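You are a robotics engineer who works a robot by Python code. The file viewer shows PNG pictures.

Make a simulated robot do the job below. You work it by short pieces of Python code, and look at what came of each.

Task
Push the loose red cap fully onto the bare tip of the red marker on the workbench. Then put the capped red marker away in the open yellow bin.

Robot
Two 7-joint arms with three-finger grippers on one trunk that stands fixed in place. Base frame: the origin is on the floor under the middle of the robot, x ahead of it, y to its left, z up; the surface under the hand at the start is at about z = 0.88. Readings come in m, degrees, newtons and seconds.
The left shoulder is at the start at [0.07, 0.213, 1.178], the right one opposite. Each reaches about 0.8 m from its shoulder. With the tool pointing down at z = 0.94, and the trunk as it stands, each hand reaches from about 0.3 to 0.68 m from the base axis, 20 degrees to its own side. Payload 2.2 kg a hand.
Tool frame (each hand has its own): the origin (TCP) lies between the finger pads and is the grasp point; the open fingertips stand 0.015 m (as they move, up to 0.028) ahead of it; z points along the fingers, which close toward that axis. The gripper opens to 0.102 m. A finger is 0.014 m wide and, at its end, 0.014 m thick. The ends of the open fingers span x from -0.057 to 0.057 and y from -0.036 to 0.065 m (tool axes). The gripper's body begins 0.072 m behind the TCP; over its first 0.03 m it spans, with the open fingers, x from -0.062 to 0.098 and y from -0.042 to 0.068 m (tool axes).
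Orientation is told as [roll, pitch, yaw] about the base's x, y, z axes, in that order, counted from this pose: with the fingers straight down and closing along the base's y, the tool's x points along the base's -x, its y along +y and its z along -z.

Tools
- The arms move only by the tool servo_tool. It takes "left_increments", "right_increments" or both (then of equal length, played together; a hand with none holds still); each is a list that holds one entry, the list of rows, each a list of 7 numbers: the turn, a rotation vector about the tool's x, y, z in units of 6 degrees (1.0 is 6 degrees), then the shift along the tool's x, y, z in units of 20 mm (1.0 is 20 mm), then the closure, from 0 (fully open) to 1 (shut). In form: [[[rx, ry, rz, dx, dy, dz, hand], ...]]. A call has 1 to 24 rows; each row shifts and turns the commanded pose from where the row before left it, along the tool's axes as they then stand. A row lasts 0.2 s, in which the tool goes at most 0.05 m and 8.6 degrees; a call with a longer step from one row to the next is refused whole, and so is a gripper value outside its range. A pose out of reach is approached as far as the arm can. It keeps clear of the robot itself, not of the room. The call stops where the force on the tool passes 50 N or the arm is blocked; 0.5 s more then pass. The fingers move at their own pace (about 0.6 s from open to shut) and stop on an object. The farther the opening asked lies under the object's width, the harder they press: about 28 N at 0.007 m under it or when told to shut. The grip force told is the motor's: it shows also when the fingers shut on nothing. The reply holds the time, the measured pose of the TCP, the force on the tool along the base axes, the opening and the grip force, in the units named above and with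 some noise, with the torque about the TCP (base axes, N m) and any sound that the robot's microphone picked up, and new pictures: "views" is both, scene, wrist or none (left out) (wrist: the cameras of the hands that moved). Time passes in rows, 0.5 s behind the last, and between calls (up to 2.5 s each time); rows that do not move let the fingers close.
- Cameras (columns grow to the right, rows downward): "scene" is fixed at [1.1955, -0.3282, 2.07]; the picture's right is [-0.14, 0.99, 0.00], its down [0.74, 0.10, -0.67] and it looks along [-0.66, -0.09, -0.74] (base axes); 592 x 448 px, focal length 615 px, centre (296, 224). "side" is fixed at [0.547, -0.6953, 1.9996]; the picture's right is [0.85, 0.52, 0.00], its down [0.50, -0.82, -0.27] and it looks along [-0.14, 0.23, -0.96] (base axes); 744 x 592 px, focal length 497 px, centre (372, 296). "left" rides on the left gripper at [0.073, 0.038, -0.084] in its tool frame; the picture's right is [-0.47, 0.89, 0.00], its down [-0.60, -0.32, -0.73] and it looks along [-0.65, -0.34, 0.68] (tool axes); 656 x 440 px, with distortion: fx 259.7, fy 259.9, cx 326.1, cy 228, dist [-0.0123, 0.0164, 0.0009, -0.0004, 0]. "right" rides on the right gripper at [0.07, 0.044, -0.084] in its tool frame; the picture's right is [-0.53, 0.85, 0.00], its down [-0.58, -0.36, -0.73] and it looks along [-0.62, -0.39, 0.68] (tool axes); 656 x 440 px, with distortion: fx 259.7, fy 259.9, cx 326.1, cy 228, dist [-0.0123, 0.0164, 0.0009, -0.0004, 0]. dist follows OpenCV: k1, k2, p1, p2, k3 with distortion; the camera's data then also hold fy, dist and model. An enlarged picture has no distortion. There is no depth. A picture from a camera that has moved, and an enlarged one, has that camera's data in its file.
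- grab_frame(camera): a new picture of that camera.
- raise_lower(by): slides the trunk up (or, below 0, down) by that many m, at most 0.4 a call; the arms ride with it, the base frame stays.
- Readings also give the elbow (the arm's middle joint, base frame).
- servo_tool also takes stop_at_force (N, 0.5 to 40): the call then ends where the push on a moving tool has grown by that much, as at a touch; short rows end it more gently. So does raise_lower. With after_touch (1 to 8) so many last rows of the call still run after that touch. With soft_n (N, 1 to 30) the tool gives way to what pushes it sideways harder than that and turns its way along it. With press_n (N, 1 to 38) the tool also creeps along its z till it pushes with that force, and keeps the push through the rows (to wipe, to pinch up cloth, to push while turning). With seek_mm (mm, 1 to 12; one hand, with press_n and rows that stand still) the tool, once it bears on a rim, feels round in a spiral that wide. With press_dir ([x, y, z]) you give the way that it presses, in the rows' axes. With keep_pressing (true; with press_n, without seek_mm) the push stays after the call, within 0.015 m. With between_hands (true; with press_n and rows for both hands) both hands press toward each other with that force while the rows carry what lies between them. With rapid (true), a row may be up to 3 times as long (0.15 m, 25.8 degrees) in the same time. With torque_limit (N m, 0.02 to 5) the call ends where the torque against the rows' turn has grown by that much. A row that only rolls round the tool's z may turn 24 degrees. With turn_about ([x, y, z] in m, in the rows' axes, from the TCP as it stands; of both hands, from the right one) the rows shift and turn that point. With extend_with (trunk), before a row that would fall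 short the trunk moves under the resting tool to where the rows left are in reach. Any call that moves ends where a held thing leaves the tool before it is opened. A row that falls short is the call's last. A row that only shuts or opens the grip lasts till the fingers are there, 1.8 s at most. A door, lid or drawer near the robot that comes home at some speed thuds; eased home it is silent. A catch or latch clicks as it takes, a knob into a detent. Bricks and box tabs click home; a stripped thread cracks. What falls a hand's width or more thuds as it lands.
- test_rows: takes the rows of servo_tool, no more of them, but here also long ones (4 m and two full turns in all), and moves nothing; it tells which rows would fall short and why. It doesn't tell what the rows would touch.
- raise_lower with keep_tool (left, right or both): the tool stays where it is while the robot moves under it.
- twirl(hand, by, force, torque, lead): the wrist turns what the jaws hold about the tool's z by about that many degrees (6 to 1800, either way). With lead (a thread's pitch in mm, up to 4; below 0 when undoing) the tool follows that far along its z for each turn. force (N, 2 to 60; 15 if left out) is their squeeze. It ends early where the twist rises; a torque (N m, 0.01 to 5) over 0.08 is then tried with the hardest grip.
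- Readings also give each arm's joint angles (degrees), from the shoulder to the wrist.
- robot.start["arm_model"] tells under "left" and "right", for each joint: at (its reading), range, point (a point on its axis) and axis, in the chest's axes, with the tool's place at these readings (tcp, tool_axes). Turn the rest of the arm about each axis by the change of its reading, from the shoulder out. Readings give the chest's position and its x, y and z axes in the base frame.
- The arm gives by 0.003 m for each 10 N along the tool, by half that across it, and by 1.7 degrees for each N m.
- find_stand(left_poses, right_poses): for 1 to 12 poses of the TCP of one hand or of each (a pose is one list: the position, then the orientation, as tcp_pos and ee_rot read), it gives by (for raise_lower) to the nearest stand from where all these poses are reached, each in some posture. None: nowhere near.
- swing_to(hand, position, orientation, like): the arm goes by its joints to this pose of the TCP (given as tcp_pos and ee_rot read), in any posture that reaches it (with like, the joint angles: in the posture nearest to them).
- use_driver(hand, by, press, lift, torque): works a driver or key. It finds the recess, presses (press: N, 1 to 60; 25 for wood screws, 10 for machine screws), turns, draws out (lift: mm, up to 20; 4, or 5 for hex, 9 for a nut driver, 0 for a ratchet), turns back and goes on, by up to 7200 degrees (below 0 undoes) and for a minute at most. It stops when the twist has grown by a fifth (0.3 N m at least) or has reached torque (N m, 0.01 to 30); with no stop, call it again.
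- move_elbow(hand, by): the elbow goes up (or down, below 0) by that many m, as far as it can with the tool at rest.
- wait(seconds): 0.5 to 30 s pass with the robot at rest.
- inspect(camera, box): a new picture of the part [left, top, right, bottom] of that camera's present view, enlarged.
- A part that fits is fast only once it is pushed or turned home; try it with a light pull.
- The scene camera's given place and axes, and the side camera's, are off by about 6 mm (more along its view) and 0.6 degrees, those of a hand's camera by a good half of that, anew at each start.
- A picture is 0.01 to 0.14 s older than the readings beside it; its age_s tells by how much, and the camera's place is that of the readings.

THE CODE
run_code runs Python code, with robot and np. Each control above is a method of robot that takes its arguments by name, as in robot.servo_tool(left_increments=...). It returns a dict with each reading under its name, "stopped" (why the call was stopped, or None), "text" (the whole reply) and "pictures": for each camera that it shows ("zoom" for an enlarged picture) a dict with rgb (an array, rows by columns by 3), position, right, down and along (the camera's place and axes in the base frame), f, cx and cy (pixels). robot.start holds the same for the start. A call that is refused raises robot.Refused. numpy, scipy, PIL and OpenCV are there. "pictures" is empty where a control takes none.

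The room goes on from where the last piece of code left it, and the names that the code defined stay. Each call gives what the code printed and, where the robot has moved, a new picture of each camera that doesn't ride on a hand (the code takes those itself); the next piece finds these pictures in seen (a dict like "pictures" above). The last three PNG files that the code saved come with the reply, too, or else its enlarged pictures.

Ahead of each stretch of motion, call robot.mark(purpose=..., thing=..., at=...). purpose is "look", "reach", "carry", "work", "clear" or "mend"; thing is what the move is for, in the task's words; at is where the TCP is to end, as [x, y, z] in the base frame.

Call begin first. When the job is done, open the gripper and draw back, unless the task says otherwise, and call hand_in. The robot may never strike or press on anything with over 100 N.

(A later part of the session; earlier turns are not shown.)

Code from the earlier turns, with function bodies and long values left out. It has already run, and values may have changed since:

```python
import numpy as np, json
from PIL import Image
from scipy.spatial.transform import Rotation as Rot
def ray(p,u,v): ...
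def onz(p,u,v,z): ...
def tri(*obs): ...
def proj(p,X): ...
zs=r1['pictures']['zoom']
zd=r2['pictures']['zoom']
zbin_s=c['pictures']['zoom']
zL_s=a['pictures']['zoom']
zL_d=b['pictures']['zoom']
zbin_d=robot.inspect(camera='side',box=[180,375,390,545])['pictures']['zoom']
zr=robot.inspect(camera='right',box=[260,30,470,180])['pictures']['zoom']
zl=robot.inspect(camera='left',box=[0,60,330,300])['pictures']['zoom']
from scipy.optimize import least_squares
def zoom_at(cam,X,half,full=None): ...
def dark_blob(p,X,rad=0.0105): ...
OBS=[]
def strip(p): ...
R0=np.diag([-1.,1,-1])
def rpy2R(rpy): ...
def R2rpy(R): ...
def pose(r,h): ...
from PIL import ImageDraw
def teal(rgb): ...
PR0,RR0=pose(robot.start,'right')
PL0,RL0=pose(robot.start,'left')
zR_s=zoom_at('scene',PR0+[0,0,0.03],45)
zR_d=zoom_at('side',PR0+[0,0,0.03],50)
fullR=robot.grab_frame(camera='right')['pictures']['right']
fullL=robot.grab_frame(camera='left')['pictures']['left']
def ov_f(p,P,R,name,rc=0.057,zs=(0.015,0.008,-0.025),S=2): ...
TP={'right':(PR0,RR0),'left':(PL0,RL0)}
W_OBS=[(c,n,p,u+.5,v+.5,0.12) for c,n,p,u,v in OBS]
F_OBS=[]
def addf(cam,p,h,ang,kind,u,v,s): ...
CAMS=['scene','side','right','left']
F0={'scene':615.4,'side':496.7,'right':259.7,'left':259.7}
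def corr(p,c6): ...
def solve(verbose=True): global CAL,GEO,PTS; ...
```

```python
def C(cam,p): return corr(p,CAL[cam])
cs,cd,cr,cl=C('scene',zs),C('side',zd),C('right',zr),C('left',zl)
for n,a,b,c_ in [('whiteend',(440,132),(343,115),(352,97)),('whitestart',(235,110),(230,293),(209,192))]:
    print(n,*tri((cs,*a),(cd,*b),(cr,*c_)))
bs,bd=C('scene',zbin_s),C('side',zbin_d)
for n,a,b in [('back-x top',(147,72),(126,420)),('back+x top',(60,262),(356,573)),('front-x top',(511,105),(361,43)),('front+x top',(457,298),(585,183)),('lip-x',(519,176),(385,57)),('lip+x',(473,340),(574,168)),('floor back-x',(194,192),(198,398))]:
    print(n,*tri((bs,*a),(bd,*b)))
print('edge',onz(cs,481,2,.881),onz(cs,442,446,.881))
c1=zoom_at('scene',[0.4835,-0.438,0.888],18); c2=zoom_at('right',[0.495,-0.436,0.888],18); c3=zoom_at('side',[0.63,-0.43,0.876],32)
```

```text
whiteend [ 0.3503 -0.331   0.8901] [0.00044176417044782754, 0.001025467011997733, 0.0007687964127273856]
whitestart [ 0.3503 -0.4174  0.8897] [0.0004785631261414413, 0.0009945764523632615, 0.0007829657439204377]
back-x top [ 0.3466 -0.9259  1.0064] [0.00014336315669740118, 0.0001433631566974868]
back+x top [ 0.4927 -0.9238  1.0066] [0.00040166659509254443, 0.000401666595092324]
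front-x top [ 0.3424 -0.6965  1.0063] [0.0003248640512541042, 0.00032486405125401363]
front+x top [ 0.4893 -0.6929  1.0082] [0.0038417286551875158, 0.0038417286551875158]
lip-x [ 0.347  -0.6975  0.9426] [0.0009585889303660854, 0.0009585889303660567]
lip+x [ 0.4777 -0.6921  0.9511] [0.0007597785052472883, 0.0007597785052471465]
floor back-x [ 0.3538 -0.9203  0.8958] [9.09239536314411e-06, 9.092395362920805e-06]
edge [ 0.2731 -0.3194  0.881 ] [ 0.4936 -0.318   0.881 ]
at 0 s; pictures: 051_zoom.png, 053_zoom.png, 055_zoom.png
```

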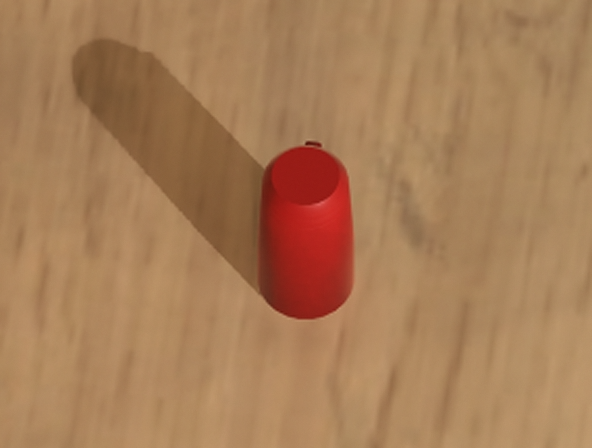

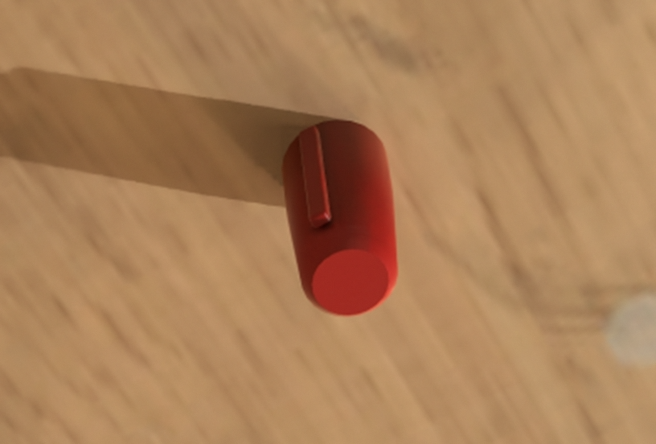

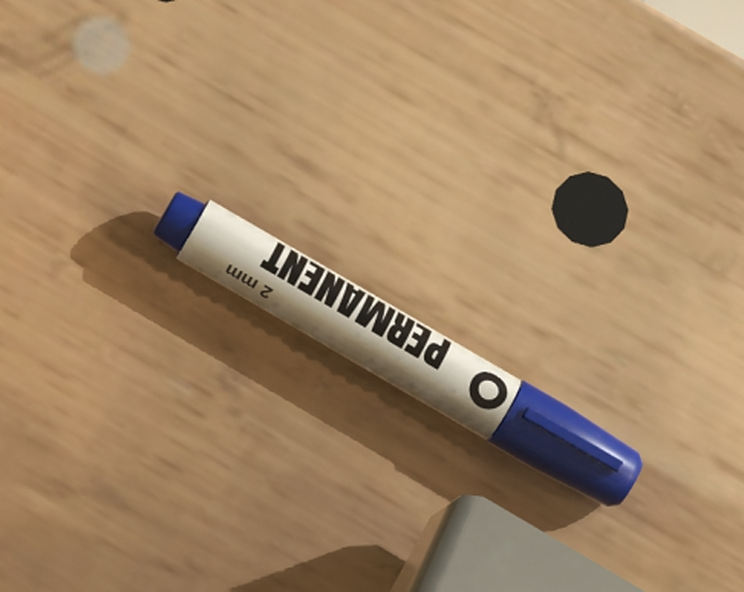

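```python
k1,k2,k3=C('scene',c1),C('right',c2),C('side',c3)
top,e=tri((k1,306,176),(k2,350,282),(cd,502,474)); print('cap top',top,e)
d1=(top-k1['position'])@k1['along']; print('cap dia',(354-259)*(d1+0.02)/k1['f'],'top dia',(340-272)*d1/k1['f'])
print('cap front bottom',onz(k1,306,319,.881))
print('clip top',tri((k1,313,143),(k2,319,218)))
print('blue',[onz(k3,*uv,.889) for uv in[(164,214),(194,229),(507,410),(634,482),(210,200),(178,258),(523,381),(491,440)]])
print('marker dia',np.linalg.norm(onz(cd,324,105,.889)-onz(cd,360,127,.889)))
AM=robot.start['arm_model']
CH=np.array(robot.start['chest position'])
def fk(h,q,ch=None):
    m=AM[h]; R=np.eye(3); t=np.zeros(3); pts=[]
    for i in range(7):
        a=np.array(m['axis'][i]); a/=np.linalg.norm(a); p=np.array(m['point'][i])
        pts.append(R@p+t)
        Ri=Rot.from_rotvec(a*np.radians(q[i]-m['at'][i])).as_matrix()
        t=R@(p-Ri@p)+t; R=R@Ri
    ch=CH if ch is None else ch
    return R@np.array(m['tcp'])+t+ch, R@np.array(m['tool_axes']).T, np.array(pts)+ch
def ik(h,P,R,q0,ch=None,wreg=1e-4,marg=0):
    rg=np.array(AM[h]['range']); q0=np.clip(q0,rg[:,0]+marg+1e-3,rg[:,1]-marg-1e-3)
    def f(q):
        p,r,_=fk(h,q,ch); return np.r_[p-P,0.2*Rot.from_matrix(r@R.T).as_rotvec(),wreg*np.radians(q-q0)*10]
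    s=least_squares(f,q0,bounds=(rg[:,0]+marg,rg[:,1]-marg),max_nfev=60); return s.x,np.linalg.norm(s.fun[:6])
qR0=np.array(robot.start['right_joint angles']); qL0=np.array(robot.start['left_joint angles'])
def track(h,q,poses,ch=None,n=8):
    P,R,_=fk(h,q,ch); out=[]
    for P1,R1 in poses:
        rv=Rot.from_matrix(R.T@R1).as_rotvec(); emax=0
        for s in np.linspace(0,1,n+1)[1:]:
            q,e=ik(h,P+(np.array(P1)-P)*s,R@Rot.from_rotvec(rv*s).as_matrix(),q,ch,marg=2); emax=max(e,emax)
        P,R=np.array(P1),R1; out.append((q,emax))
        print(h,np.round(P,3),np.round(R2rpy(R)),'q',np.round(q),'err %.4f'%emax,'elbow',np.round(fk(h,q,ch)[2][3],2))
    return q
for yaw in(90,-90): track('right',qR0,[([0.35,-0.36,0.91],rpy2R([0,0,yaw]))])
```

```text
cap top [ 0.4798 -0.4303  0.9148] [0.00021235819282620504, 0.0001770781606745078, 0.00016495317180029718]
cap dia 0.01694213042538369 top dia 0.011949422791478632
cap front bottom [ 0.4883 -0.4291  0.881 ]
clip top (array([ 0.47  , -0.4303,  0.91  ]), [5.3172773764551094e-05, 5.3172773764721904e-05])
blue [array([ 0.57  , -0.4307,  0.889 ]), array([ 0.5781, -0.4302,  0.889 ]), array([ 0.6644, -0.4299,  0.889 ]), array([ 0.6988, -0.4295,  0.889 ]), array([ 0.578 , -0.4219,  0.889 ]), array([ 0.5782, -0.4385,  0.889 ]), array([ 0.6645, -0.4217,  0.889 ]), array([ 0.6645, -0.4384,  0.889 ])]
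marker dia 0.01709873106957579
right [ 0.35 -0.36  0.91] [ 0.  0. 90.] q [ -32.  145.  -22.  134. -138.   10. -170.] err 0.0719 elbow [ 0.22 -0.4   1.37]
right [ 0.35 -0.36  0.91] [  0.   0. -90.] q [-29. 109.   7. 125. -89.  62. -50.] err 0.0000 elbow [ 0.14 -0.5   1.25]
at 0 s; pictures: none, as the robot has not moved
```

```python
def frame(z,yhint):
    z=np.array(z,float); z/=np.linalg.norm(z); y=np.array(yhint,float); y-=z*(y@z); y/=np.linalg.norm(y); return np.array([np.cross(y,z),y,z]).T
def tilt_to(R,z):
    z=np.array(z,float); z/=np.linalg.norm(z); a=np.cross(R[:,2],z); n=np.linalg.norm(a)
    return R if n<1e-9 else Rot.from_rotvec(a/n*np.arctan2(n,R[:,2]@z)).as_matrix()@R
print(robot.find_stand(left_poses=[[0.35,-0.37,0.91,0,0,-90]])['text'])
for hy,H in[(-240,[0.42,-0.34,1.02]),(-255,[0.40,-0.34,1.02]),(-270,[0.38,-0.34,1.02])]:
    print('== handover yaw',hy)
    Rh=rpy2R([0,0,hy]); d=Rh[:,0]; H=np.array(H)
    LP=H-0.061*d+[0,0,-0.02]; LR=frame(d,[0,0,-1])
    dp=np.array([0.0,-0.8,0.6]); LP2=np.array([0.40,-0.27,1.05]); LR2=tilt_to(LR,dp)
    Rc=rpy2R([0,0,-215]); Rp=tilt_to(Rc,-dp); Rb=frame([0,-.85,-.53],[0,0,1])
    track('right',qR0,[([0.345,-0.357,0.91],rpy2R([0,0,-90])),((H+[0.345,-0.357,0.91])/2,rpy2R([0,0,(hy-90)/2])),(H,Rh),([0.48,-0.43,0.915],Rc),(LP2+0.13*dp,Rp),([0.42,-0.6,1.15],rpy2R([0,0,-190])),([0.418,-0.76,0.96],Rb)])
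    track('left',qL0,[(LP-0.06*d,LR),(LP,LR),(LP2,LR2)])
```

```text
by: None
== handover yaw -240
right [ 0.345 -0.357  0.91 ] [  0.   0. -90.] q [-28. 108.   7. 126. -90.  63. -49.] err 0.0000 elbow [ 0.14 -0.5   1.25]
right [ 0.382 -0.349  0.965] [   0.    0. -165.] q [-28. 118.  13. 120. -76.  64.  22.] err 0.0000 elbow [ 0.16 -0.48  1.3 ]
right [ 0.42 -0.34  1.02] [  0.   0. 120.] q [-26. 132.  12. 111. -58.  61.  87.] err 0.0000 elbow [ 0.18 -0.43  1.35]
right [ 0.48  -0.43   0.915] [  0.   0. 145.] q [-53. 127.  20.  85. -61.  56.  45.] err 0.0000 elbow [ 0.24 -0.45  1.27]
right [ 0.4   -0.374  1.128] [-48. -27. 157.] q [-27. 101.  31.  83. -28.  94.  38.] err 0.0000 elbow [ 0.12 -0.51  1.23]
right [ 0.42 -0.6   1.15] [  0.   0. 170.] q [-33. 121.  26.  48. -64. 100. -14.] err 0.0000 elbow [ 0.18 -0.47  1.3 ]
right [ 0.418 -0.76   0.96 ] [ 58.   0. 180.] q [ -59.  118.    9.   67. -122.   56.   27.] err 0.0000 elbow [ 0.21 -0.48  1.23]
left [ 0.359 -0.235  1.   ] [-90.   0.  30.] q [ 35.   7. -80. 114. -25. -37. 147.] err 0.0000 elbow [0.25 0.22 0.93]
left [ 0.389 -0.287  1.   ] [-90.   0.  30.] q [ 38.  -3. -79.  99. -25. -32. 149.] err 0.0000 elbow [0.26 0.17 0.94]
left [ 0.4  -0.27  1.05] [-127.   -8.    6.] q [ 28. -14. -51.  64. -28.  49. 135.] err 0.0000 elbow [0.22 0.12 0.93]
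== handover yaw -255
right [ 0.345 -0.357  0.91 ] [  0.   0. -90.] q [-28. 108.   7. 126. -90.  63. -49.] err 0.0000 elbow [ 0.14 -0.5   1.25]
right [ 0.372 -0.349  0.965] [   0.    0. -172.] q [-25. 116.  11. 122. -77.  64.  30.] err 0.0000 elbow [ 0.15 -0.48  1.29]
right [ 0.4  -0.34  1.02] [  0.   0. 105.] q [-21. 131.   9. 116. -60.  61. 104.] err 0.0000 elbow [ 0.17 -0.44  1.35]
right [ 0.48  -0.43   0.915] [  0.   0. 145.] q [-54. 127.  22.  85. -62.  57.  46.] err 0.0000 elbow [ 0.24 -0.45  1.27]
right [ 0.4   -0.374  1.128] [-48. -27. 157.] q [-29. 100.  33.  83. -28.  95.  38.] err 0.0000 elbow [ 0.12 -0.51  1.23]
right [ 0.42 -0.6   1.15] [  0.   0. 170.] q [-33. 120.  28.  48. -65. 100. -14.] err 0.0000 elbow [ 0.18 -0.47  1.3 ]
right [ 0.418 -0.76   0.96 ] [ 58.   0. 180.] q [ -59.  117.   11.   67. -123.   57.   26.] err 0.0000 elbow [ 0.21 -0.48  1.23]
left [ 0.369 -0.223  1.   ] [-90.   0.  15.] q [ 36.  12. -72. 110.  19. -18. 110.] err 0.0000 elbow [0.25 0.25 0.94]
left [ 0.384 -0.281  1.   ] [-90.   0.  15.] q [ 39.   1. -73.  97.  19. -16. 109.] err 0.0000 elbow [0.27 0.19 0.95]
left [ 0.4  -0.27  1.05] [-127.   -4.    3.] q [ 44.  -7. -78.  64.  18.  47. 115.] err 0.0000 elbow [0.28 0.15 0.97]
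== handover yaw -270
right [ 0.345 -0.357  0.91 ] [  0.   0. -90.] q [-28. 108.   7. 126. -90.  63. -49.] err 0.0000 elbow [ 0.14 -0.5   1.25]
right [ 0.362 -0.349  0.965] [   0.    0. -180.] q [-22. 115.   9. 124. -78.  65.  39.] err 0.0000 elbow [ 0.14 -0.49  1.29]
right [ 0.38 -0.34  1.02] [ 0.  0. 90.] q [-16. 129.   6. 120. -61.  61. 121.] err 0.0000 elbow [ 0.15 -0.45  1.36]
right [ 0.48  -0.43   0.915] [  0.   0. 145.] q [-54. 126.  23.  85. -63.  58.  46.] err 0.0000 elbow [ 0.24 -0.45  1.27]
right [ 0.4   -0.374  1.128] [-48. -27. 157.] q [-30. 100.  35.  83. -29.  95.  38.] err 0.0000 elbow [ 0.12 -0.51  1.23]
right [ 0.42 -0.6   1.15] [  0.   0. 170.] q [-34. 120.  30.  48. -66. 101. -13.] err 0.0000 elbow [ 0.18 -0.47  1.3 ]
right [ 0.418 -0.76   0.96 ] [ 58.   0. 180.] q [ -59.  116.   12.   67. -124.   57.   26.] err 0.0000 elbow [ 0.2  -0.48  1.23]
left [ 0.38  -0.219  1.   ] [-90.   0.   0.] q [ 40.  12. -66. 100.  98. -23.  37.] err 0.0000 elbow [0.27 0.25 0.96]
left [ 0.38  -0.279  1.   ] [-90.   0.   0.] q [ 42.   1. -69.  89.  95. -21.  37.] err 0.0000 elbow [0.28 0.19 0.96]
left [ 0.4  -0.27  1.05] [-127.    0.    0.] q [ 22. -21. -38.  64. 131. -55. -25.] err 0.0000 elbow [0.19 0.09 0.93]
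at 0 s; pictures: scene, side
```

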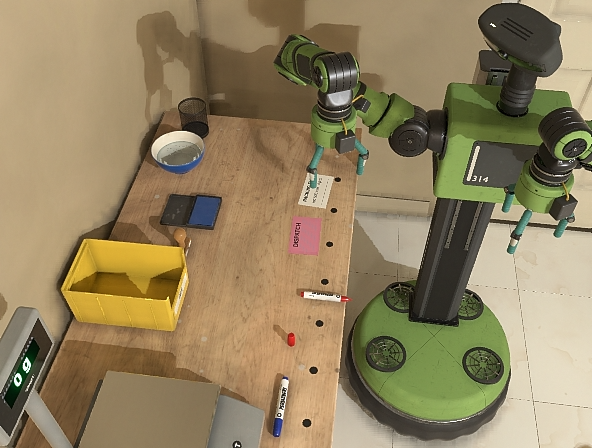

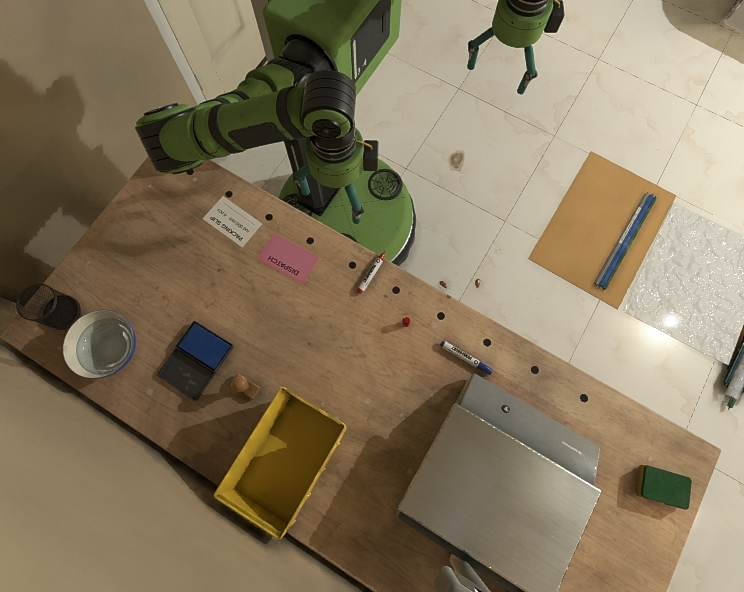

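```python
from scipy.interpolate import CubicSpline, PchipInterpolator
from scipy.spatial.transform import RotationSpline
ST=dict(robot.start)
def upd(r,show=True):
    for k,v in r.items():
        if k not in('pictures',): ST[k]=v
    if show: print(r['text'])
    return r
def clo(gap): return float(np.clip(1-gap/0.1,0,1))
CL={'left':0.0,'right':0.0}
def ease(n,a=0.25):
    t=(np.arange(n)+.5)/n; v=np.minimum(1,np.minimum(t,1-t)/a) if a>0 else np.ones(n); return np.cumsum(v)/v.sum()
def path(start,wps,n,ts=None,a=0.22):
    Ps=np.array([start[0]]+[w[0] for w in wps],float); Rs=Rot.from_matrix([start[1]]+[w[1] for w in wps])
    if ts is None:
        dl=[max(np.linalg.norm(Ps[i+1]-Ps[i])/0.04,np.degrees((Rs[i].inv()*Rs[i+1]).magnitude())/8.4,1e-3) for i in range(len(wps))]
        ts=np.r_[0,np.cumsum(dl)]/sum(dl)
    s=np.clip(ease(n,a),0,1); return list(zip(PchipInterpolator(ts,Ps)(s),RotationSpline(ts,Rs)(s).as_matrix()))
def rows(start,poses,c):
    P,R=start; out=[]; c=np.broadcast_to(c,len(poses))
    for (P1,R1),ci in zip(poses,c):
        out.append([float(x) for x in np.r_[np.degrees(Rot.from_matrix(R.T@R1).as_rotvec())/6,R.T@(P1-P)/0.02,ci]]); P,R=P1,R1
    return out
def lim(rw):
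    a=np.array(rw); return 'n=%d maxrot %.1f maxshift %.3f'%(len(a),np.linalg.norm(a[:,:3],axis=1).max()*6,np.linalg.norm(a[:,3:6],axis=1).max()*.02)
for hy,H in[(-260,[0.47,-0.34,1.04]),(-270,[0.45,-0.34,1.04])]:
    print('== handover yaw',hy)
    Rh=rpy2R([0,0,hy]); d=Rh[:,0]; H=np.array(H)
    LP=H-0.061*d+[0,0,-0.02]; LR=frame(d,[0,0,-1])
    dp=np.array([0.0,-0.82,0.57]); LP2=np.array([0.43,-0.26,1.07]); LR2=tilt_to(LR,dp)
    Rc=rpy2R([0,0,-215]); Rp=tilt_to(Rc,-dp); Rb=frame([0,-.85,-.53],[0,0,1])
    wr=[([0.345,-0.357,0.91],rpy2R([0,0,-90])),((H+[0.345,-0.357,0.91])/2,rpy2R([0,0,(hy-90)/2])),(H,Rh),([0.48,-0.43,0.915],Rc),(LP2+0.13*dp,Rp),([0.42,-0.6,1.15],rpy2R([0,0,-190])),([0.418,-0.76,0.96],Rb)]
    wl=[(LP-0.06*d,LR),(LP,LR),(LP2,LR2)]
    track('right',qR0,wr); track('left',qL0,wl)
    s=pose(ST,'right'); print(robot.test_rows(right_increments=[rows(s,[(np.array(p),r) for p,r in wr],0)])['text'])
    s=pose(ST,'left'); print(robot.test_rows(left_increments=[rows(s,wl,0)])['text'])
```

```text
== handover yaw -260
right [ 0.345 -0.357  0.91 ] [  0.   0. -90.] q [-28. 108.   7. 126. -90.  63. -49.] err 0.0000 elbow [ 0.14 -0.5   1.25]
right [ 0.408 -0.349  0.975] [   0.    0. -175.] q [-31. 123.  16. 114. -70.  62.  28.] err 0.0000 elbow [ 0.18 -0.46  1.31]
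right [ 0.47 -0.34  1.04] [  0.   0. 100.] q [-32. 142.  13.  97. -46.  62.  97.] err 0.0000 elbow [ 0.22 -0.4   1.37]
right [ 0.48  -0.43   0.915] [  0.   0. 145.] q [-53. 129.  19.  85. -59.  55.  44.] err 0.0000 elbow [ 0.24 -0.44  1.28]
right [ 0.43  -0.367  1.144] [-50. -28. 158.] q [-35. 109.  33.  75. -19.  94.  33.] err 0.0000 elbow [ 0.15 -0.49  1.26]
right [ 0.42 -0.6   1.15] [  0.   0. 170.] q [-32. 122.  24.  48. -63.  99. -14.] err 0.0000 elbow [ 0.18 -0.46  1.31]
right [ 0.418 -0.76   0.96 ] [ 58.   0. 180.] q [ -58.  119.    7.   67. -121.   55.   28.] err 0.0000 elbow [ 0.21 -0.48  1.23]
left [ 0.449 -0.221  1.02 ] [-90.   0.  10.] q [ 64.  14. -88.  94.  66.   3.  88.] err 0.0000 elbow [0.34 0.26 1.05]
left [ 0.459 -0.28   1.02 ] [-90.   0.  10.] q [ 67.   3. -91.  81.  67.   6.  91.] err 0.0000 elbow [0.35 0.2  1.06]
left [ 0.43 -0.26  1.07] [-125.   -3.    2.] q [ 63.  -4. -99.  65.  53.  54. 105.] err 0.0000 elbow [0.33 0.16 1.04]
every row is in reach
every row is in reach
== handover yaw -270
right [ 0.345 -0.357  0.91 ] [  0.   0. -90.] q [-28. 108.   7. 126. -90.  63. -49.] err 0.0000 elbow [ 0.14 -0.5   1.25]
right [ 0.397 -0.349  0.975] [   0.    0. -180.] q [-29. 122.  14. 117. -71.  63.  34.] err 0.0000 elbow [ 0.17 -0.47  1.31]
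right [ 0.45 -0.34  1.04] [ 0.  0. 90.] q [-28. 140.  11. 103. -48.  61. 109.] err 0.0000 elbow [ 0.2  -0.4   1.37]
right [ 0.48  -0.43   0.915] [  0.   0. 145.] q [-53. 128.  20.  85. -60.  56.  45.] err 0.0000 elbow [ 0.24 -0.45  1.27]
right [ 0.43  -0.367  1.144] [-50. -28. 158.] q [-36. 108.  35.  75. -20.  94.  34.] err 0.0000 elbow [ 0.15 -0.5   1.25]
right [ 0.42 -0.6   1.15] [  0.   0. 170.] q [-32. 121.  26.  48. -64.  99. -14.] err 0.0000 elbow [ 0.18 -0.47  1.31]
right [ 0.418 -0.76   0.96 ] [ 58.   0. 180.] q [ -59.  118.    9.   67. -122.   56.   27.] err 0.0000 elbow [ 0.21 -0.48  1.23]
left [ 0.45  -0.219  1.02 ] [-90.   0.   0.] q [ 44.   6. -57.  85. 108. -34.  26.] err 0.0000 elbow [0.29 0.22 0.97]
left [ 0.45  -0.279  1.02 ] [-90.   0.   0.] q [ 46.  -4. -59.  74. 107. -32.  24.] err 0.0000 elbow [0.3  0.16 0.98]
left [ 0.43 -0.26  1.07] [-125.   -0.    0.] q [ 27. -20. -36.  65. 129. -53. -19.] err 0.0000 elbow [0.22 0.1  0.94]
every row is in reach
left hand would fall short: row 3 (row 3: the arm would meet the robot's body; short by 0.005 m and 3.0 degrees; another posture of the arm reaches the last pose; with extend_with the robot looks for a place from which the rows are in reach)
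at 0 s; pictures: scene, side
```

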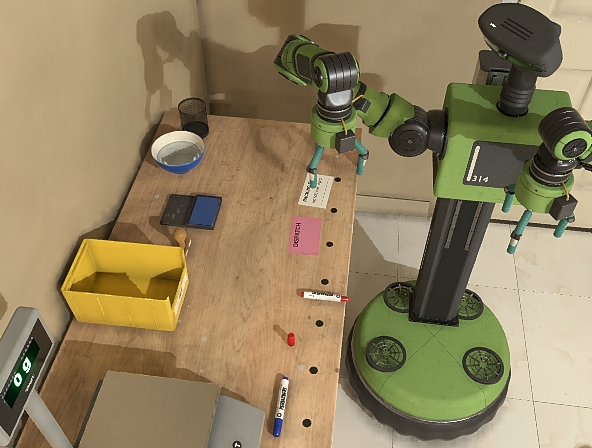

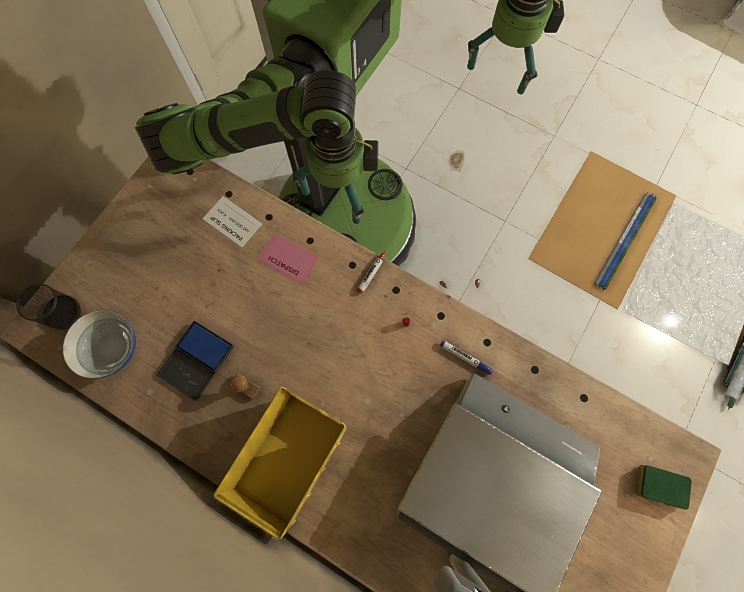

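```python
s=pose(ST,'right'); G=np.array([0.3445,-0.357,0.945])
rw=rows(s,path(s,[(G,rpy2R([0,0,-90.3]))],14),np.linspace(0,clo(0.052),15)[1:]); print(lim(rw))
robot.mark(purpose='reach',thing='red marker',at=[0.3445,-0.357,0.910])
r=upd(robot.servo_tool(right_increments=[rw],views='wrist')); CL['right']=clo(0.052)
pw=robot.grab_frame(camera='right')['pictures']['right']
def draw(cam,p,name,lines=(),S=2,crop=None):
    q=C(cam,p); H,W=p['rgb'].shape[:2]
    im=Image.fromarray(p['rgb']).resize((W*S,H*S),Image.LANCZOS); d=ImageDraw.Draw(im)
    for L,col in lines: d.line([tuple(proj(q,X)*S) for X in L],fill=col)
    if crop: im=im.crop(crop)
    if name: im.save(name)
    return im
def circ(c,ax,r):
    F=frame(ax,[0.3,0.5,0.81]); return [np.array(c)+r*(np.cos(t)*F[:,0]+np.sin(t)*F[:,1]) for t in np.linspace(0,2*np.pi,33)]
def fing(P,R,gap,zt=0.0275):
    return [(circ(P+R@np.array([(gap/2+.0075)*np.cos(a),(gap/2+.0075)*np.sin(a),z]),R[:,2],.007),(255,255,0)) for a in np.radians([90,210,330]) for z in(zt-0.003,zt-0.03)]
P,R=pose(ST,'right')
draw('right',pw,'a.png',[(circ([0.3503,-0.331,0.8897],[0,1,0],.0084),(0,0,255)),(circ([0.350,-0.4174,0.8897],[0,1,0],.0084),(0,0,255)),([PTS['tip'],PTS['butt']],(0,0,255))]+fing(P,R,ST['right_finger_gap']))
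```

```text
n=14 maxrot 8.3 maxshift 0.029
time: 3.5
left_tcp_pos: [0.413, -0.0148, 1.2582]
left_ee_rot: [0.0, 0.0, 0.0]
left_contact_force: [0.2, 0.2, 0.1]
left_ft_torque: [-0.02, -0.02, -0.02]
left_finger_gap: 0.0999
left_grasp_force: 0.0
left_joint angles: [121.3, 6.2, -75.2, 71.2, 116.3, -115.1, 75.2]
left_elbow: [0.3261, 0.2203, 1.3404]
right_tcp_pos: [0.3444, -0.3564, 0.9474]
right_ee_rot: [0.2, 0.0, -90.3]
right_contact_force: [-0.4, 0.4, -0.1]
right_ft_torque: [0.01, -0.02, 0.01]
right_finger_gap: 0.0511
right_grasp_force: 0.0
right_joint angles: [-16.7, 116.2, -1.7, 127.4, -80.5, 59.6, -51.3]
right_elbow: [0.1369, -0.4831, 1.2977]
right joints allow a turn about the tool's z of: [240.0, -120.0]
trunk travel left (down, up): [-0.715, 0.225]
chest position: [0.0, -0.0005, 1.1788]
chest axes: [[1.0, 0.0, 0.0001], [0.0, 1.0, 0.0], [-0.0001, 0.0, 1.0]]
at 3 s; pictures: scene, side, a.png
```

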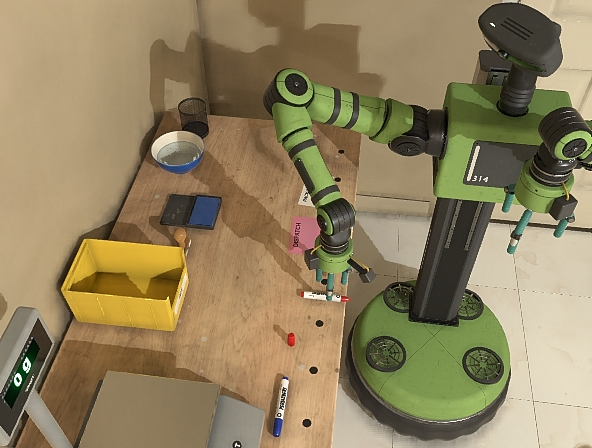

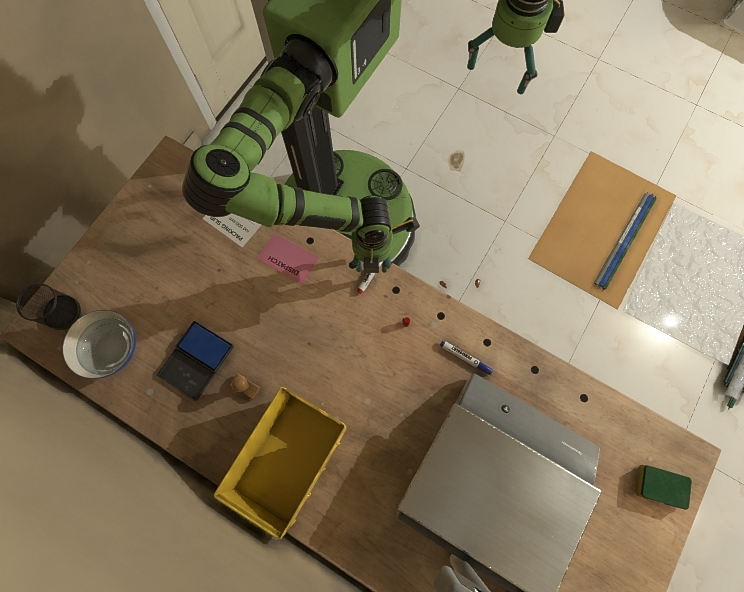

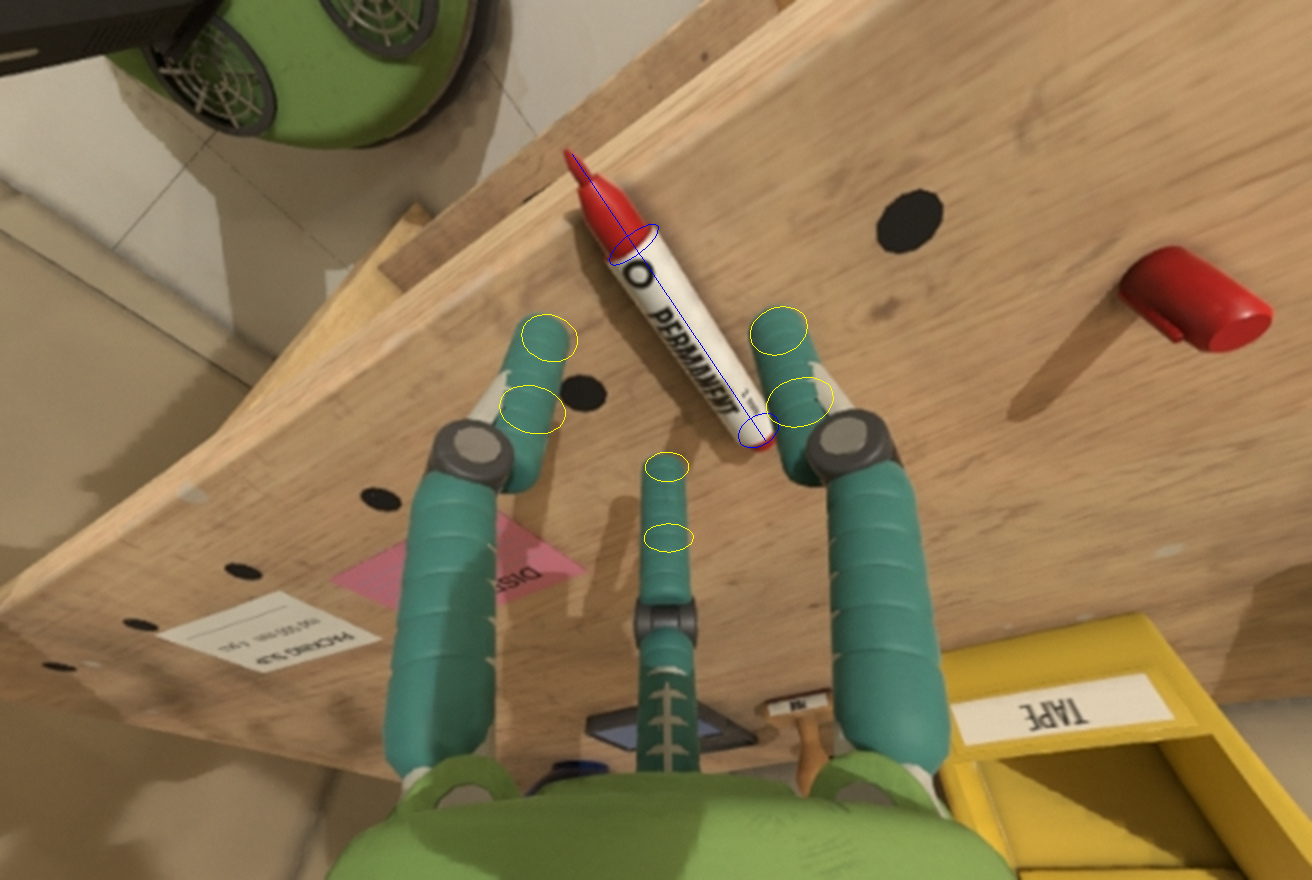

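```python
g=robot.grab_frame(camera='right'); print(g.keys(), g['text'])
pw=g['pictures']['right']
MOUNT={}
for h in('right','left'):
    ts=[];Ms=[]
    p=robot.start['pictures'][h]; P,R=pose(robot.start,h)
    MOUNT[h]=(R.T@(p['position']-P),R.T@np.array([p['right'],p['down'],p['along']]).T)
def tool_from(h,p):
    M=np.array([p['right'],p['down'],p['along']]).T; R=Rot.from_matrix(M@MOUNT[h][1].T).as_matrix(); return p['position']-R@MOUNT[h][0],R
def now(h): return tool_from(h,robot.grab_frame(camera=h)['pictures'][h])
for i in range(3):
    P,R=now('right'); print(P,R2rpy(R))
for k in(1,-1,-2):
    X=PTS[f'h{k}']; z=zoom_at('right',X,60,pw); b=dark_blob(C('right',z),X,rad=0.009)
    print(k,b)
    if b: W_OBS.append(('right',f'h{k}',strip(z),b[1]+.5,b[2]+.5,0.4))
z1=robot.inspect(camera='right',box=[240,60,420,240])['pictures']['zoom']
z2=robot.inspect(camera='right',box=[540,105,656,195])['pictures']['zoom']
Image.fromarray(z1['rgb']).save('a.png');Image.fromarray(z2['rgb']).save('b.png')
```

```text
dict_keys(['stopped', 'text', 'taken', 'pictures']) taken
[ 0.3437 -0.3552  0.9479] [  0.1673  -0.1016 -90.3108]
[ 0.3437 -0.3552  0.9479] [  0.1673  -0.1016 -90.3108]
[ 0.3437 -0.3552  0.9479] [  0.1673  -0.1016 -90.3108]
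1 (np.float64(11.621694182448312), np.float64(325.9530692525844), np.float64(261.08141981520447), np.float64(1.5783950227660857), np.float64(0.9994926799551305))
-1 (np.float64(9.606287940320684), np.float64(344.4205570812083), np.float64(235.514319340918), np.float64(0.8390023864017024), np.float64(0.9989423994113266))
-2 (np.float64(8.632694236005069), np.float64(340.3523248199083), np.float64(228.1342501637197), np.float64(0.9179176138331492), np.float64(0.9980876232917935))
at 3 s; pictures: a.png, b.png
```

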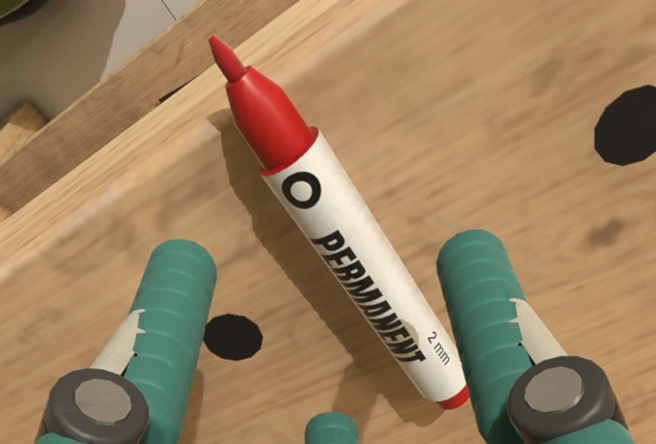

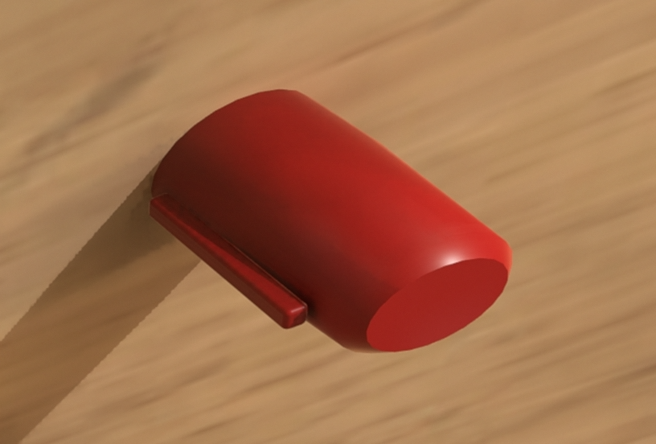

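```python
W_OBS=[o for o in W_OBS if not(o[1]=='captop' and o[0] in('scene','right'))]
W_OBS+= [('scene','captop',strip(c1),306,176,0.2),('right','captop',strip(c2),350,282,0.2),('right','captop',strip(z2),437,305,0.6),('right','tip',strip(z1),212,37,0.5)]
solve()
```

```text
right 330 b [-4.5338 -1.4867]
left 330 b [-5.6498 -1.8361]
cost 20.835193694021775 185
scene [-2.9977 -1.7646 -3.1769] [ 0.2617  0.4518 -0.0215]
side [-1.3643 -2.845  10.1001] [0.554  0.1996 0.1558]
right [-3.9916 -3.3466 -5.9082] [ 0.4559  0.1272 -0.0886]
left [ 0.8705 -1.2236 -2.8129] [ 0.2599 -0.2137  0.2733]
geo [ 0.0576  0.0123  0.0649  0.008  -0.0354 -0.0306  0.8808] [0.0002 0.0011 0.0002 0.0005 0.0011 0.0012 0.0011]
butt [ 0.3494 -0.4239  0.8881] [0.0006 0.0006 0.0018]
captop [ 0.4796 -0.4292  0.9146] [0.0003 0.0003 0.0012]
h-1 [ 0.1803 -0.3717  0.8808] [0.0004 0.0003 0.0012]
h-2 [ 0.0607 -0.3716  0.8808] [0.0005 0.0004 0.0012]
h-3 [-0.059  -0.3715  0.8808] [0.0007 0.0005 0.0012]
h0 [ 0.3001 -0.3721  0.8808] [0.0002 0.0002 0.0011]
h1 [ 0.4198 -0.3722  0.8808] [0.0002 0.0002 0.0011]
h2 [ 0.5395 -0.3724  0.8808] [0.0002 0.0003 0.0012]
h3 [ 0.6592 -0.3725  0.8808] [0.0003 0.0003 0.0012]
h4 [ 0.779  -0.3726  0.8808] [0.0004 0.0004 0.0012]
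h5 [ 0.8987 -0.3727  0.8808] [0.0005 0.0005 0.0012]
tip [ 0.35   -0.3021  0.89  ] [0.0003 0.0003 0.0014]
at 3 s; pictures: none, as the robot has not moved
```

```python
def brief(r,hs=('left','right')):
    upd(r,False)
    print('t',r.get('time'),'stopped:',r['stopped'],'chest z',r['chest position'][2])
    for h in hs: print(' ',h,r[h+'_tcp_pos'],r[h+'_ee_rot'],'F',r[h+'_contact_force'],'T',r[h+'_ft_torque'],'gap',r[h+'_finger_gap'],'grip',r[h+'_grasp_force'],'q',r[h+'_joint angles'])
    for k,v in r.items():
        if k not in robot.start and 'allow' not in k: print('  ',k,':',v)
    return r
s=pose(ST,'right')
rw=rows(s,path(s,[(np.array([0.3442,-0.3562,0.9104]),rpy2R([0,0,-90.3]))],6),CL['right'])
r=brief(robot.servo_tool(right_increments=[rw],stop_at_force=3),['right'])
s=pose(ST,'right'); dz=0.0008 if r['stopped'] else float(np.clip(0.9097-s[0][2],-0.001,0.002))
rw=rows(s,[(s[0]+[0,0,dz],s[1])]*3,[clo(0.038),clo(0.026),clo(0.014)])
r=brief(robot.servo_tool(right_increments=[rw]),['right']); CL['right']=clo(0.014)
z1=robot.inspect(camera='right',box=[180,60,480,300])['pictures']['zoom']
z2=zoom_at('scene',[0.353,-0.375,0.885],32)
```

```text
t 5.5 stopped: None chest z 1.1788
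  right [0.3433, -0.3577, 0.9074] [-0.3, -0.2, -90.4] F [0.1, -0.2, -0.1] T [-0.01, -0.02, 0.0] gap 0.0511 grip 0.1 q [-26.9, 116.4, 0.7, 125.9, -85.6, 54.1, -48.7]
t 6.6 stopped: None chest z 1.1788
  right [0.3444, -0.3587, 0.9094] [-0.3, -0.2, -90.4] F [-0.7, -0.5, 0.9] T [-0.03, 0.01, -0.02] gap 0.0227 grip 25.4 q [-26.4, 116.3, 0.5, 126.0, -85.4, 54.4, -48.8]
   left_mean force : [0.04, 0.18, 0.06]
   right_mean force : [-0.32, 0.03, -0.39]
at 7 s; pictures: scene, side, 077_zoom.png, 079_zoom.png
```

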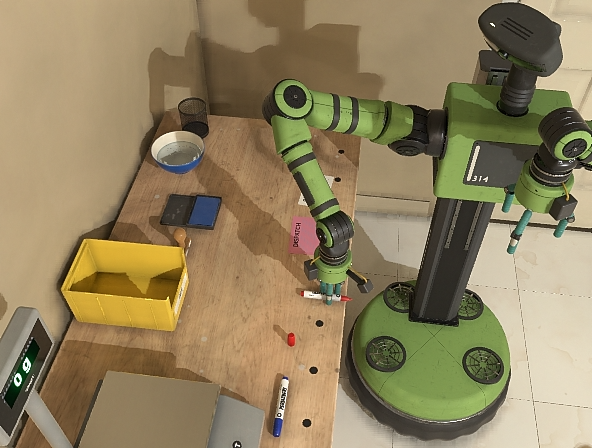

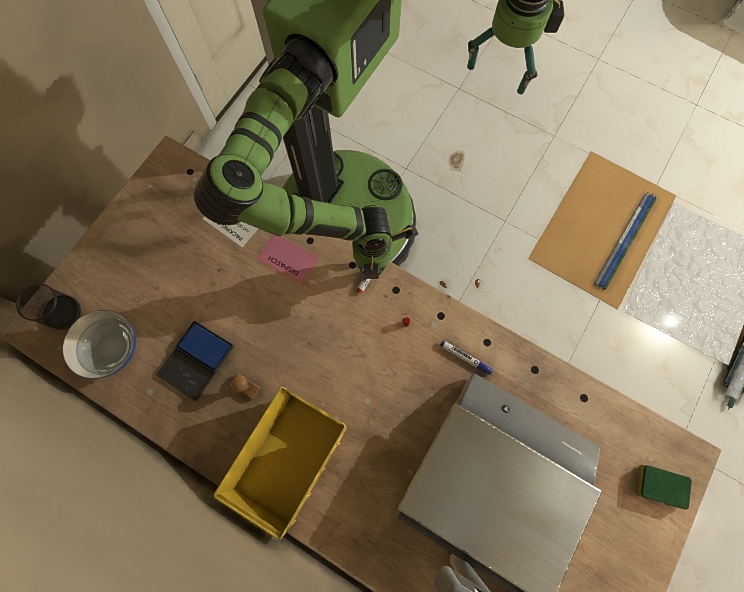

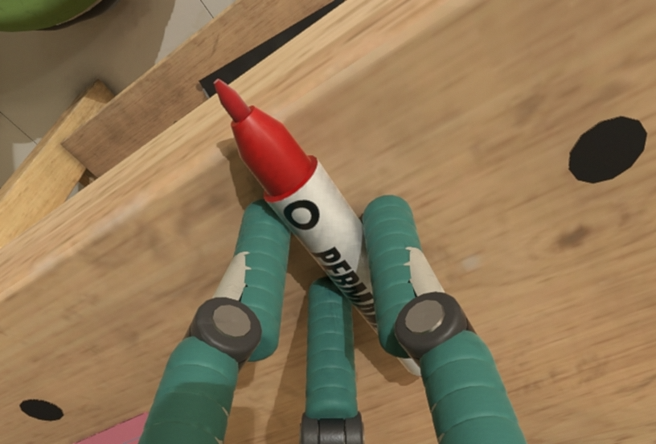

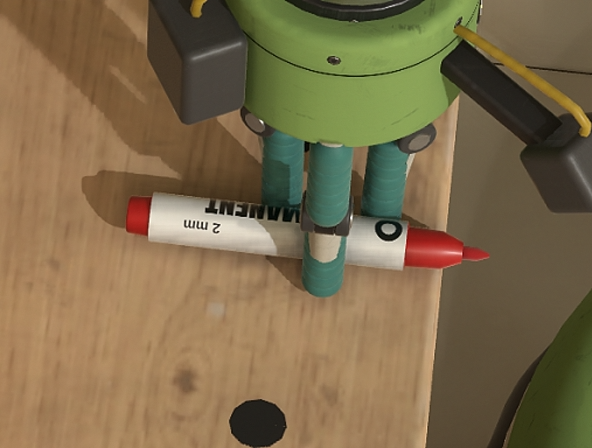

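```python
P,R=pose(ST,'right')
tipw,e=tri((C('right',z1),219,82),(C('scene',z2),490,254)); print('tip in tool',R.T@(tipw-P),e)
we,e=tri((C('right',z1),291,179),(C('scene',z2),405,247)); print('white end in tool',R.T@(we-P),e)
CMD={'right':(np.array([0.3443,-0.3568,0.910]),rpy2R([-0.2,0,-90.3])),'left':pose(robot.start,'left')}
hy=-255; H=np.array([0.45,-0.34,1.03]); Rh=rpy2R([0,0,hy]); d=Rh[:,0]
LP=H+Rh@np.array([0.028-0.087,0.0055,0.021]); LR=frame(d,[0,0,-1])
s=CMD['right']; n=24; e_=ease(n,0.19); ez=1-(1-e_)**2; exy=e_**1.3
pr=[(np.r_[s[0][:2]+(H-s[0])[:2]*b,s[0][2]+(H-s[0])[2]*c],rpy2R([-0.2*(1-a),0,-90.3+(hy+90.3)*a])) for a,b,c in zip(e_,exy,ez)]
rwR=rows(s,pr,CL['right'])
sl=CMD['left']; pl=path(sl,[(LP-0.052*d,LR)],n,a=0.3); rwL=rows(sl,pl,np.linspace(0,clo(0.042),n+1)[1:])
print(lim(rwR),lim(rwL),LP)
print(robot.test_rows(left_increments=[rwL],right_increments=[rwR])['text'])
dp=np.array([0.0,-0.82,0.57]); LP2=np.array([0.43,-0.25,1.06]); LR2=tilt_to(LR,dp)
print(robot.test_rows(left_increments=[rows(sl,pl[1::2]+[(LP,LR),(LP2,LR2)],0)])['text'])
track('left',qL0,[pl[-1],(LP,LR),(LP2,LR2)])
```

```text
tip in tool [0.0566 0.0055 0.0171] [0.0002761765762795857, 0.00027617657627955114]
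white end in tool [0.0282 0.0043 0.02  ] [0.0004665425615541133, 0.00046654256155414614]
n=24 maxrot 8.5 maxshift 0.011 n=24 maxrot 5.4 maxshift 0.020 [ 0.4294 -0.2844  1.009 ]
every row is in reach
every row is in reach
left [ 0.416 -0.234  1.009] [-90.   0.  15.] q [ 43.  10. -72. 101.  33. -14. 102.] err 0.0000 elbow [0.28 0.24 0.96]
left [ 0.429 -0.284  1.009] [-90.   0.  15.] q [ 46.   0. -73.  89.  33. -11. 102.] err 0.0000 elbow [0.29 0.19 0.98]
left [ 0.43 -0.25  1.06] [-125.   -4.    3.] q [ 53.  -2. -84.  65.  30.  48. 114.] err 0.0000 elbow [0.31 0.17 1.  ]
at 7 s; pictures: scene, side
```

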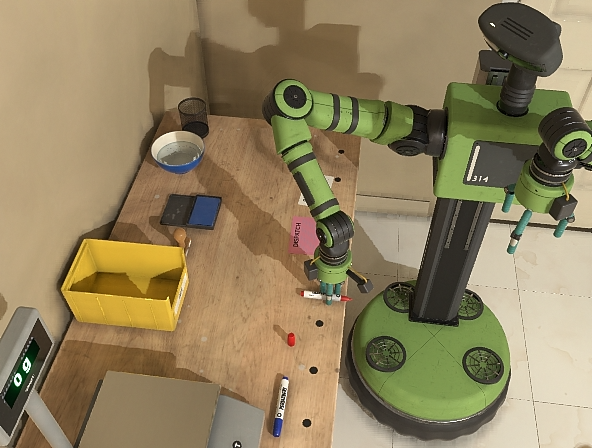

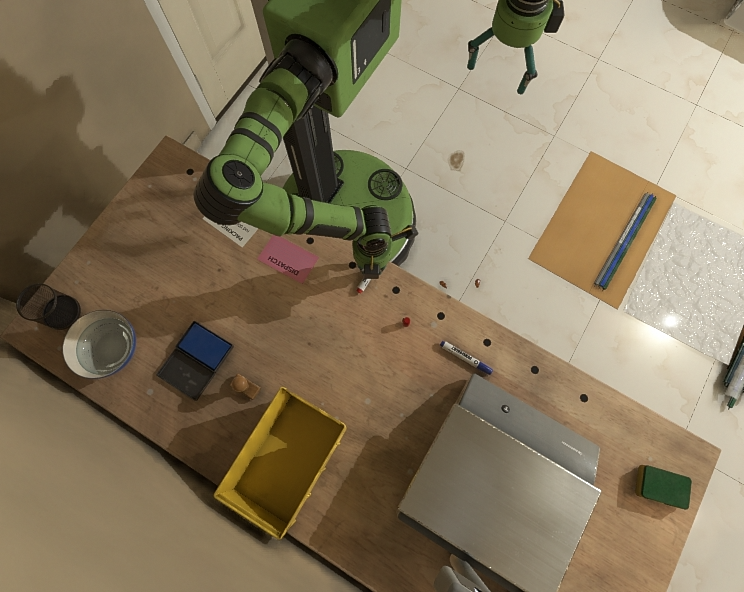

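```python
def hand_spheres(P,R,gap):
    S=[]
    for a in np.radians([90,210,330]):
        er=np.array([np.cos(a),np.sin(a),0]); rc=gap/2+.0075; zt=0.028-0.013*max(0,(gap-0.03)/0.07)**2
        S+=[(er*rc+[0,0,zt-.007-k*.007],.007) for k in range(7)]
        kn=er*(rc+.0075)+[0,0,zt-.05]; S+=[(kn+(er*.03+[0,0,-.078]-kn)*t,.011) for t in np.linspace(0,1,6)]
    S+=[(np.array([0,0,z]),.048) for z in(-.1,-.12,-.15,-.18,-.213)]+[(np.array([.08,.047,-.095]),.027),(np.array([-.045,.026,-.10]),.026)]
    return [(P+R@c,r_) for c,r_ in S]
def clear(A,B):
    a=np.array([c for c,_ in A]);b=np.array([c for c,_ in B]); return (np.linalg.norm(a[:,None]-b[None],axis=2)-np.array([r_ for _,r_ in A])[:,None]-np.array([r_ for _,r_ in B])[None]).min()
cl_=[clear(hand_spheres(*a,0.025)+[(a[0]+a[1]@np.array([x,.0055,.02]),.0085) for x in np.linspace(-.059,.05,15)],hand_spheres(*b,0.1*(1-w[6]))) for a,b,w in zip(pr,pl,rwL)]
print(np.round(cl_,3)); assert min(cl_)>0.01
robot.mark(purpose='carry',thing='red marker',at=[float(x) for x in H])
r=brief(robot.servo_tool(left_increments=[rwL],right_increments=[rwR],views='wrist')); CL['left']=clo(0.042)
CMD['right']=pr[-1]; CMD['left']=pl[-1]
P,R=pose(ST,'right'); PL,RL=pose(ST,'left')
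def mk(P,R,y=0.005,z=0.02,x=0.028): return [(circ(P+R@np.array([x+dx,y,z]),R[:,0],.0084),(0,0,255)) for dx in(0,-.0864)]+[([P+R@np.array([x+.028,y,z]),P+R@np.array([x-.0944,y,z])],(0,0,255))]
ax=[([PL,PL+RL[:,2]*0.18],(255,0,255))]
M=P+R@np.array([-0.035,0,0.02])
h1=zoom_at('scene',M+[0.006,-0.006,-0.006],48); h2=zoom_at('side',M+[0,-0.012,0],48); h3=robot.inspect(camera='left',box=[190,40,470,250])['pictures']['zoom']
draw('scene',h1,'a.png',mk(P,R)+ax+fing(PL,RL,ST['left_finger_gap'])); draw('side',h2,'b.png',mk(P,R)+ax+fing(PL,RL,ST['left_finger_gap'])); draw('left',h3,'c.png',mk(P,R)+ax+fing(PL,RL,ST['left_finger_gap']))
```

```text
[0.282 0.277 0.269 0.257 0.244 0.228 0.212 0.197 0.182 0.168 0.153 0.14
 0.125 0.112 0.1   0.091 0.083 0.072 0.057 0.041 0.032 0.028 0.027 0.027]
t 12.1 stopped: None chest z 1.1784
  left [0.4172, -0.2327, 1.0074] [-90.1, 0.0, 15.2] F [-0.5, -0.9, 0.0] T [-0.03, 0.0, 0.04] gap 0.0397 grip 0.0 q [46.4, 10.8, -75.4, 100.9, 20.9, -11.8, 117.0]
  right [0.4504, -0.3395, 1.0304] [0.2, -0.2, 105.1] F [-0.7, 1.0, 0.0] T [-0.03, 0.02, 0.03] gap 0.0227 grip 24.1 q [-31.2, 134.1, 17.7, 102.9, -55.2, 64.5, 98.9]
at 12 s; pictures: scene, side, a.png, b.png, c.png
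```

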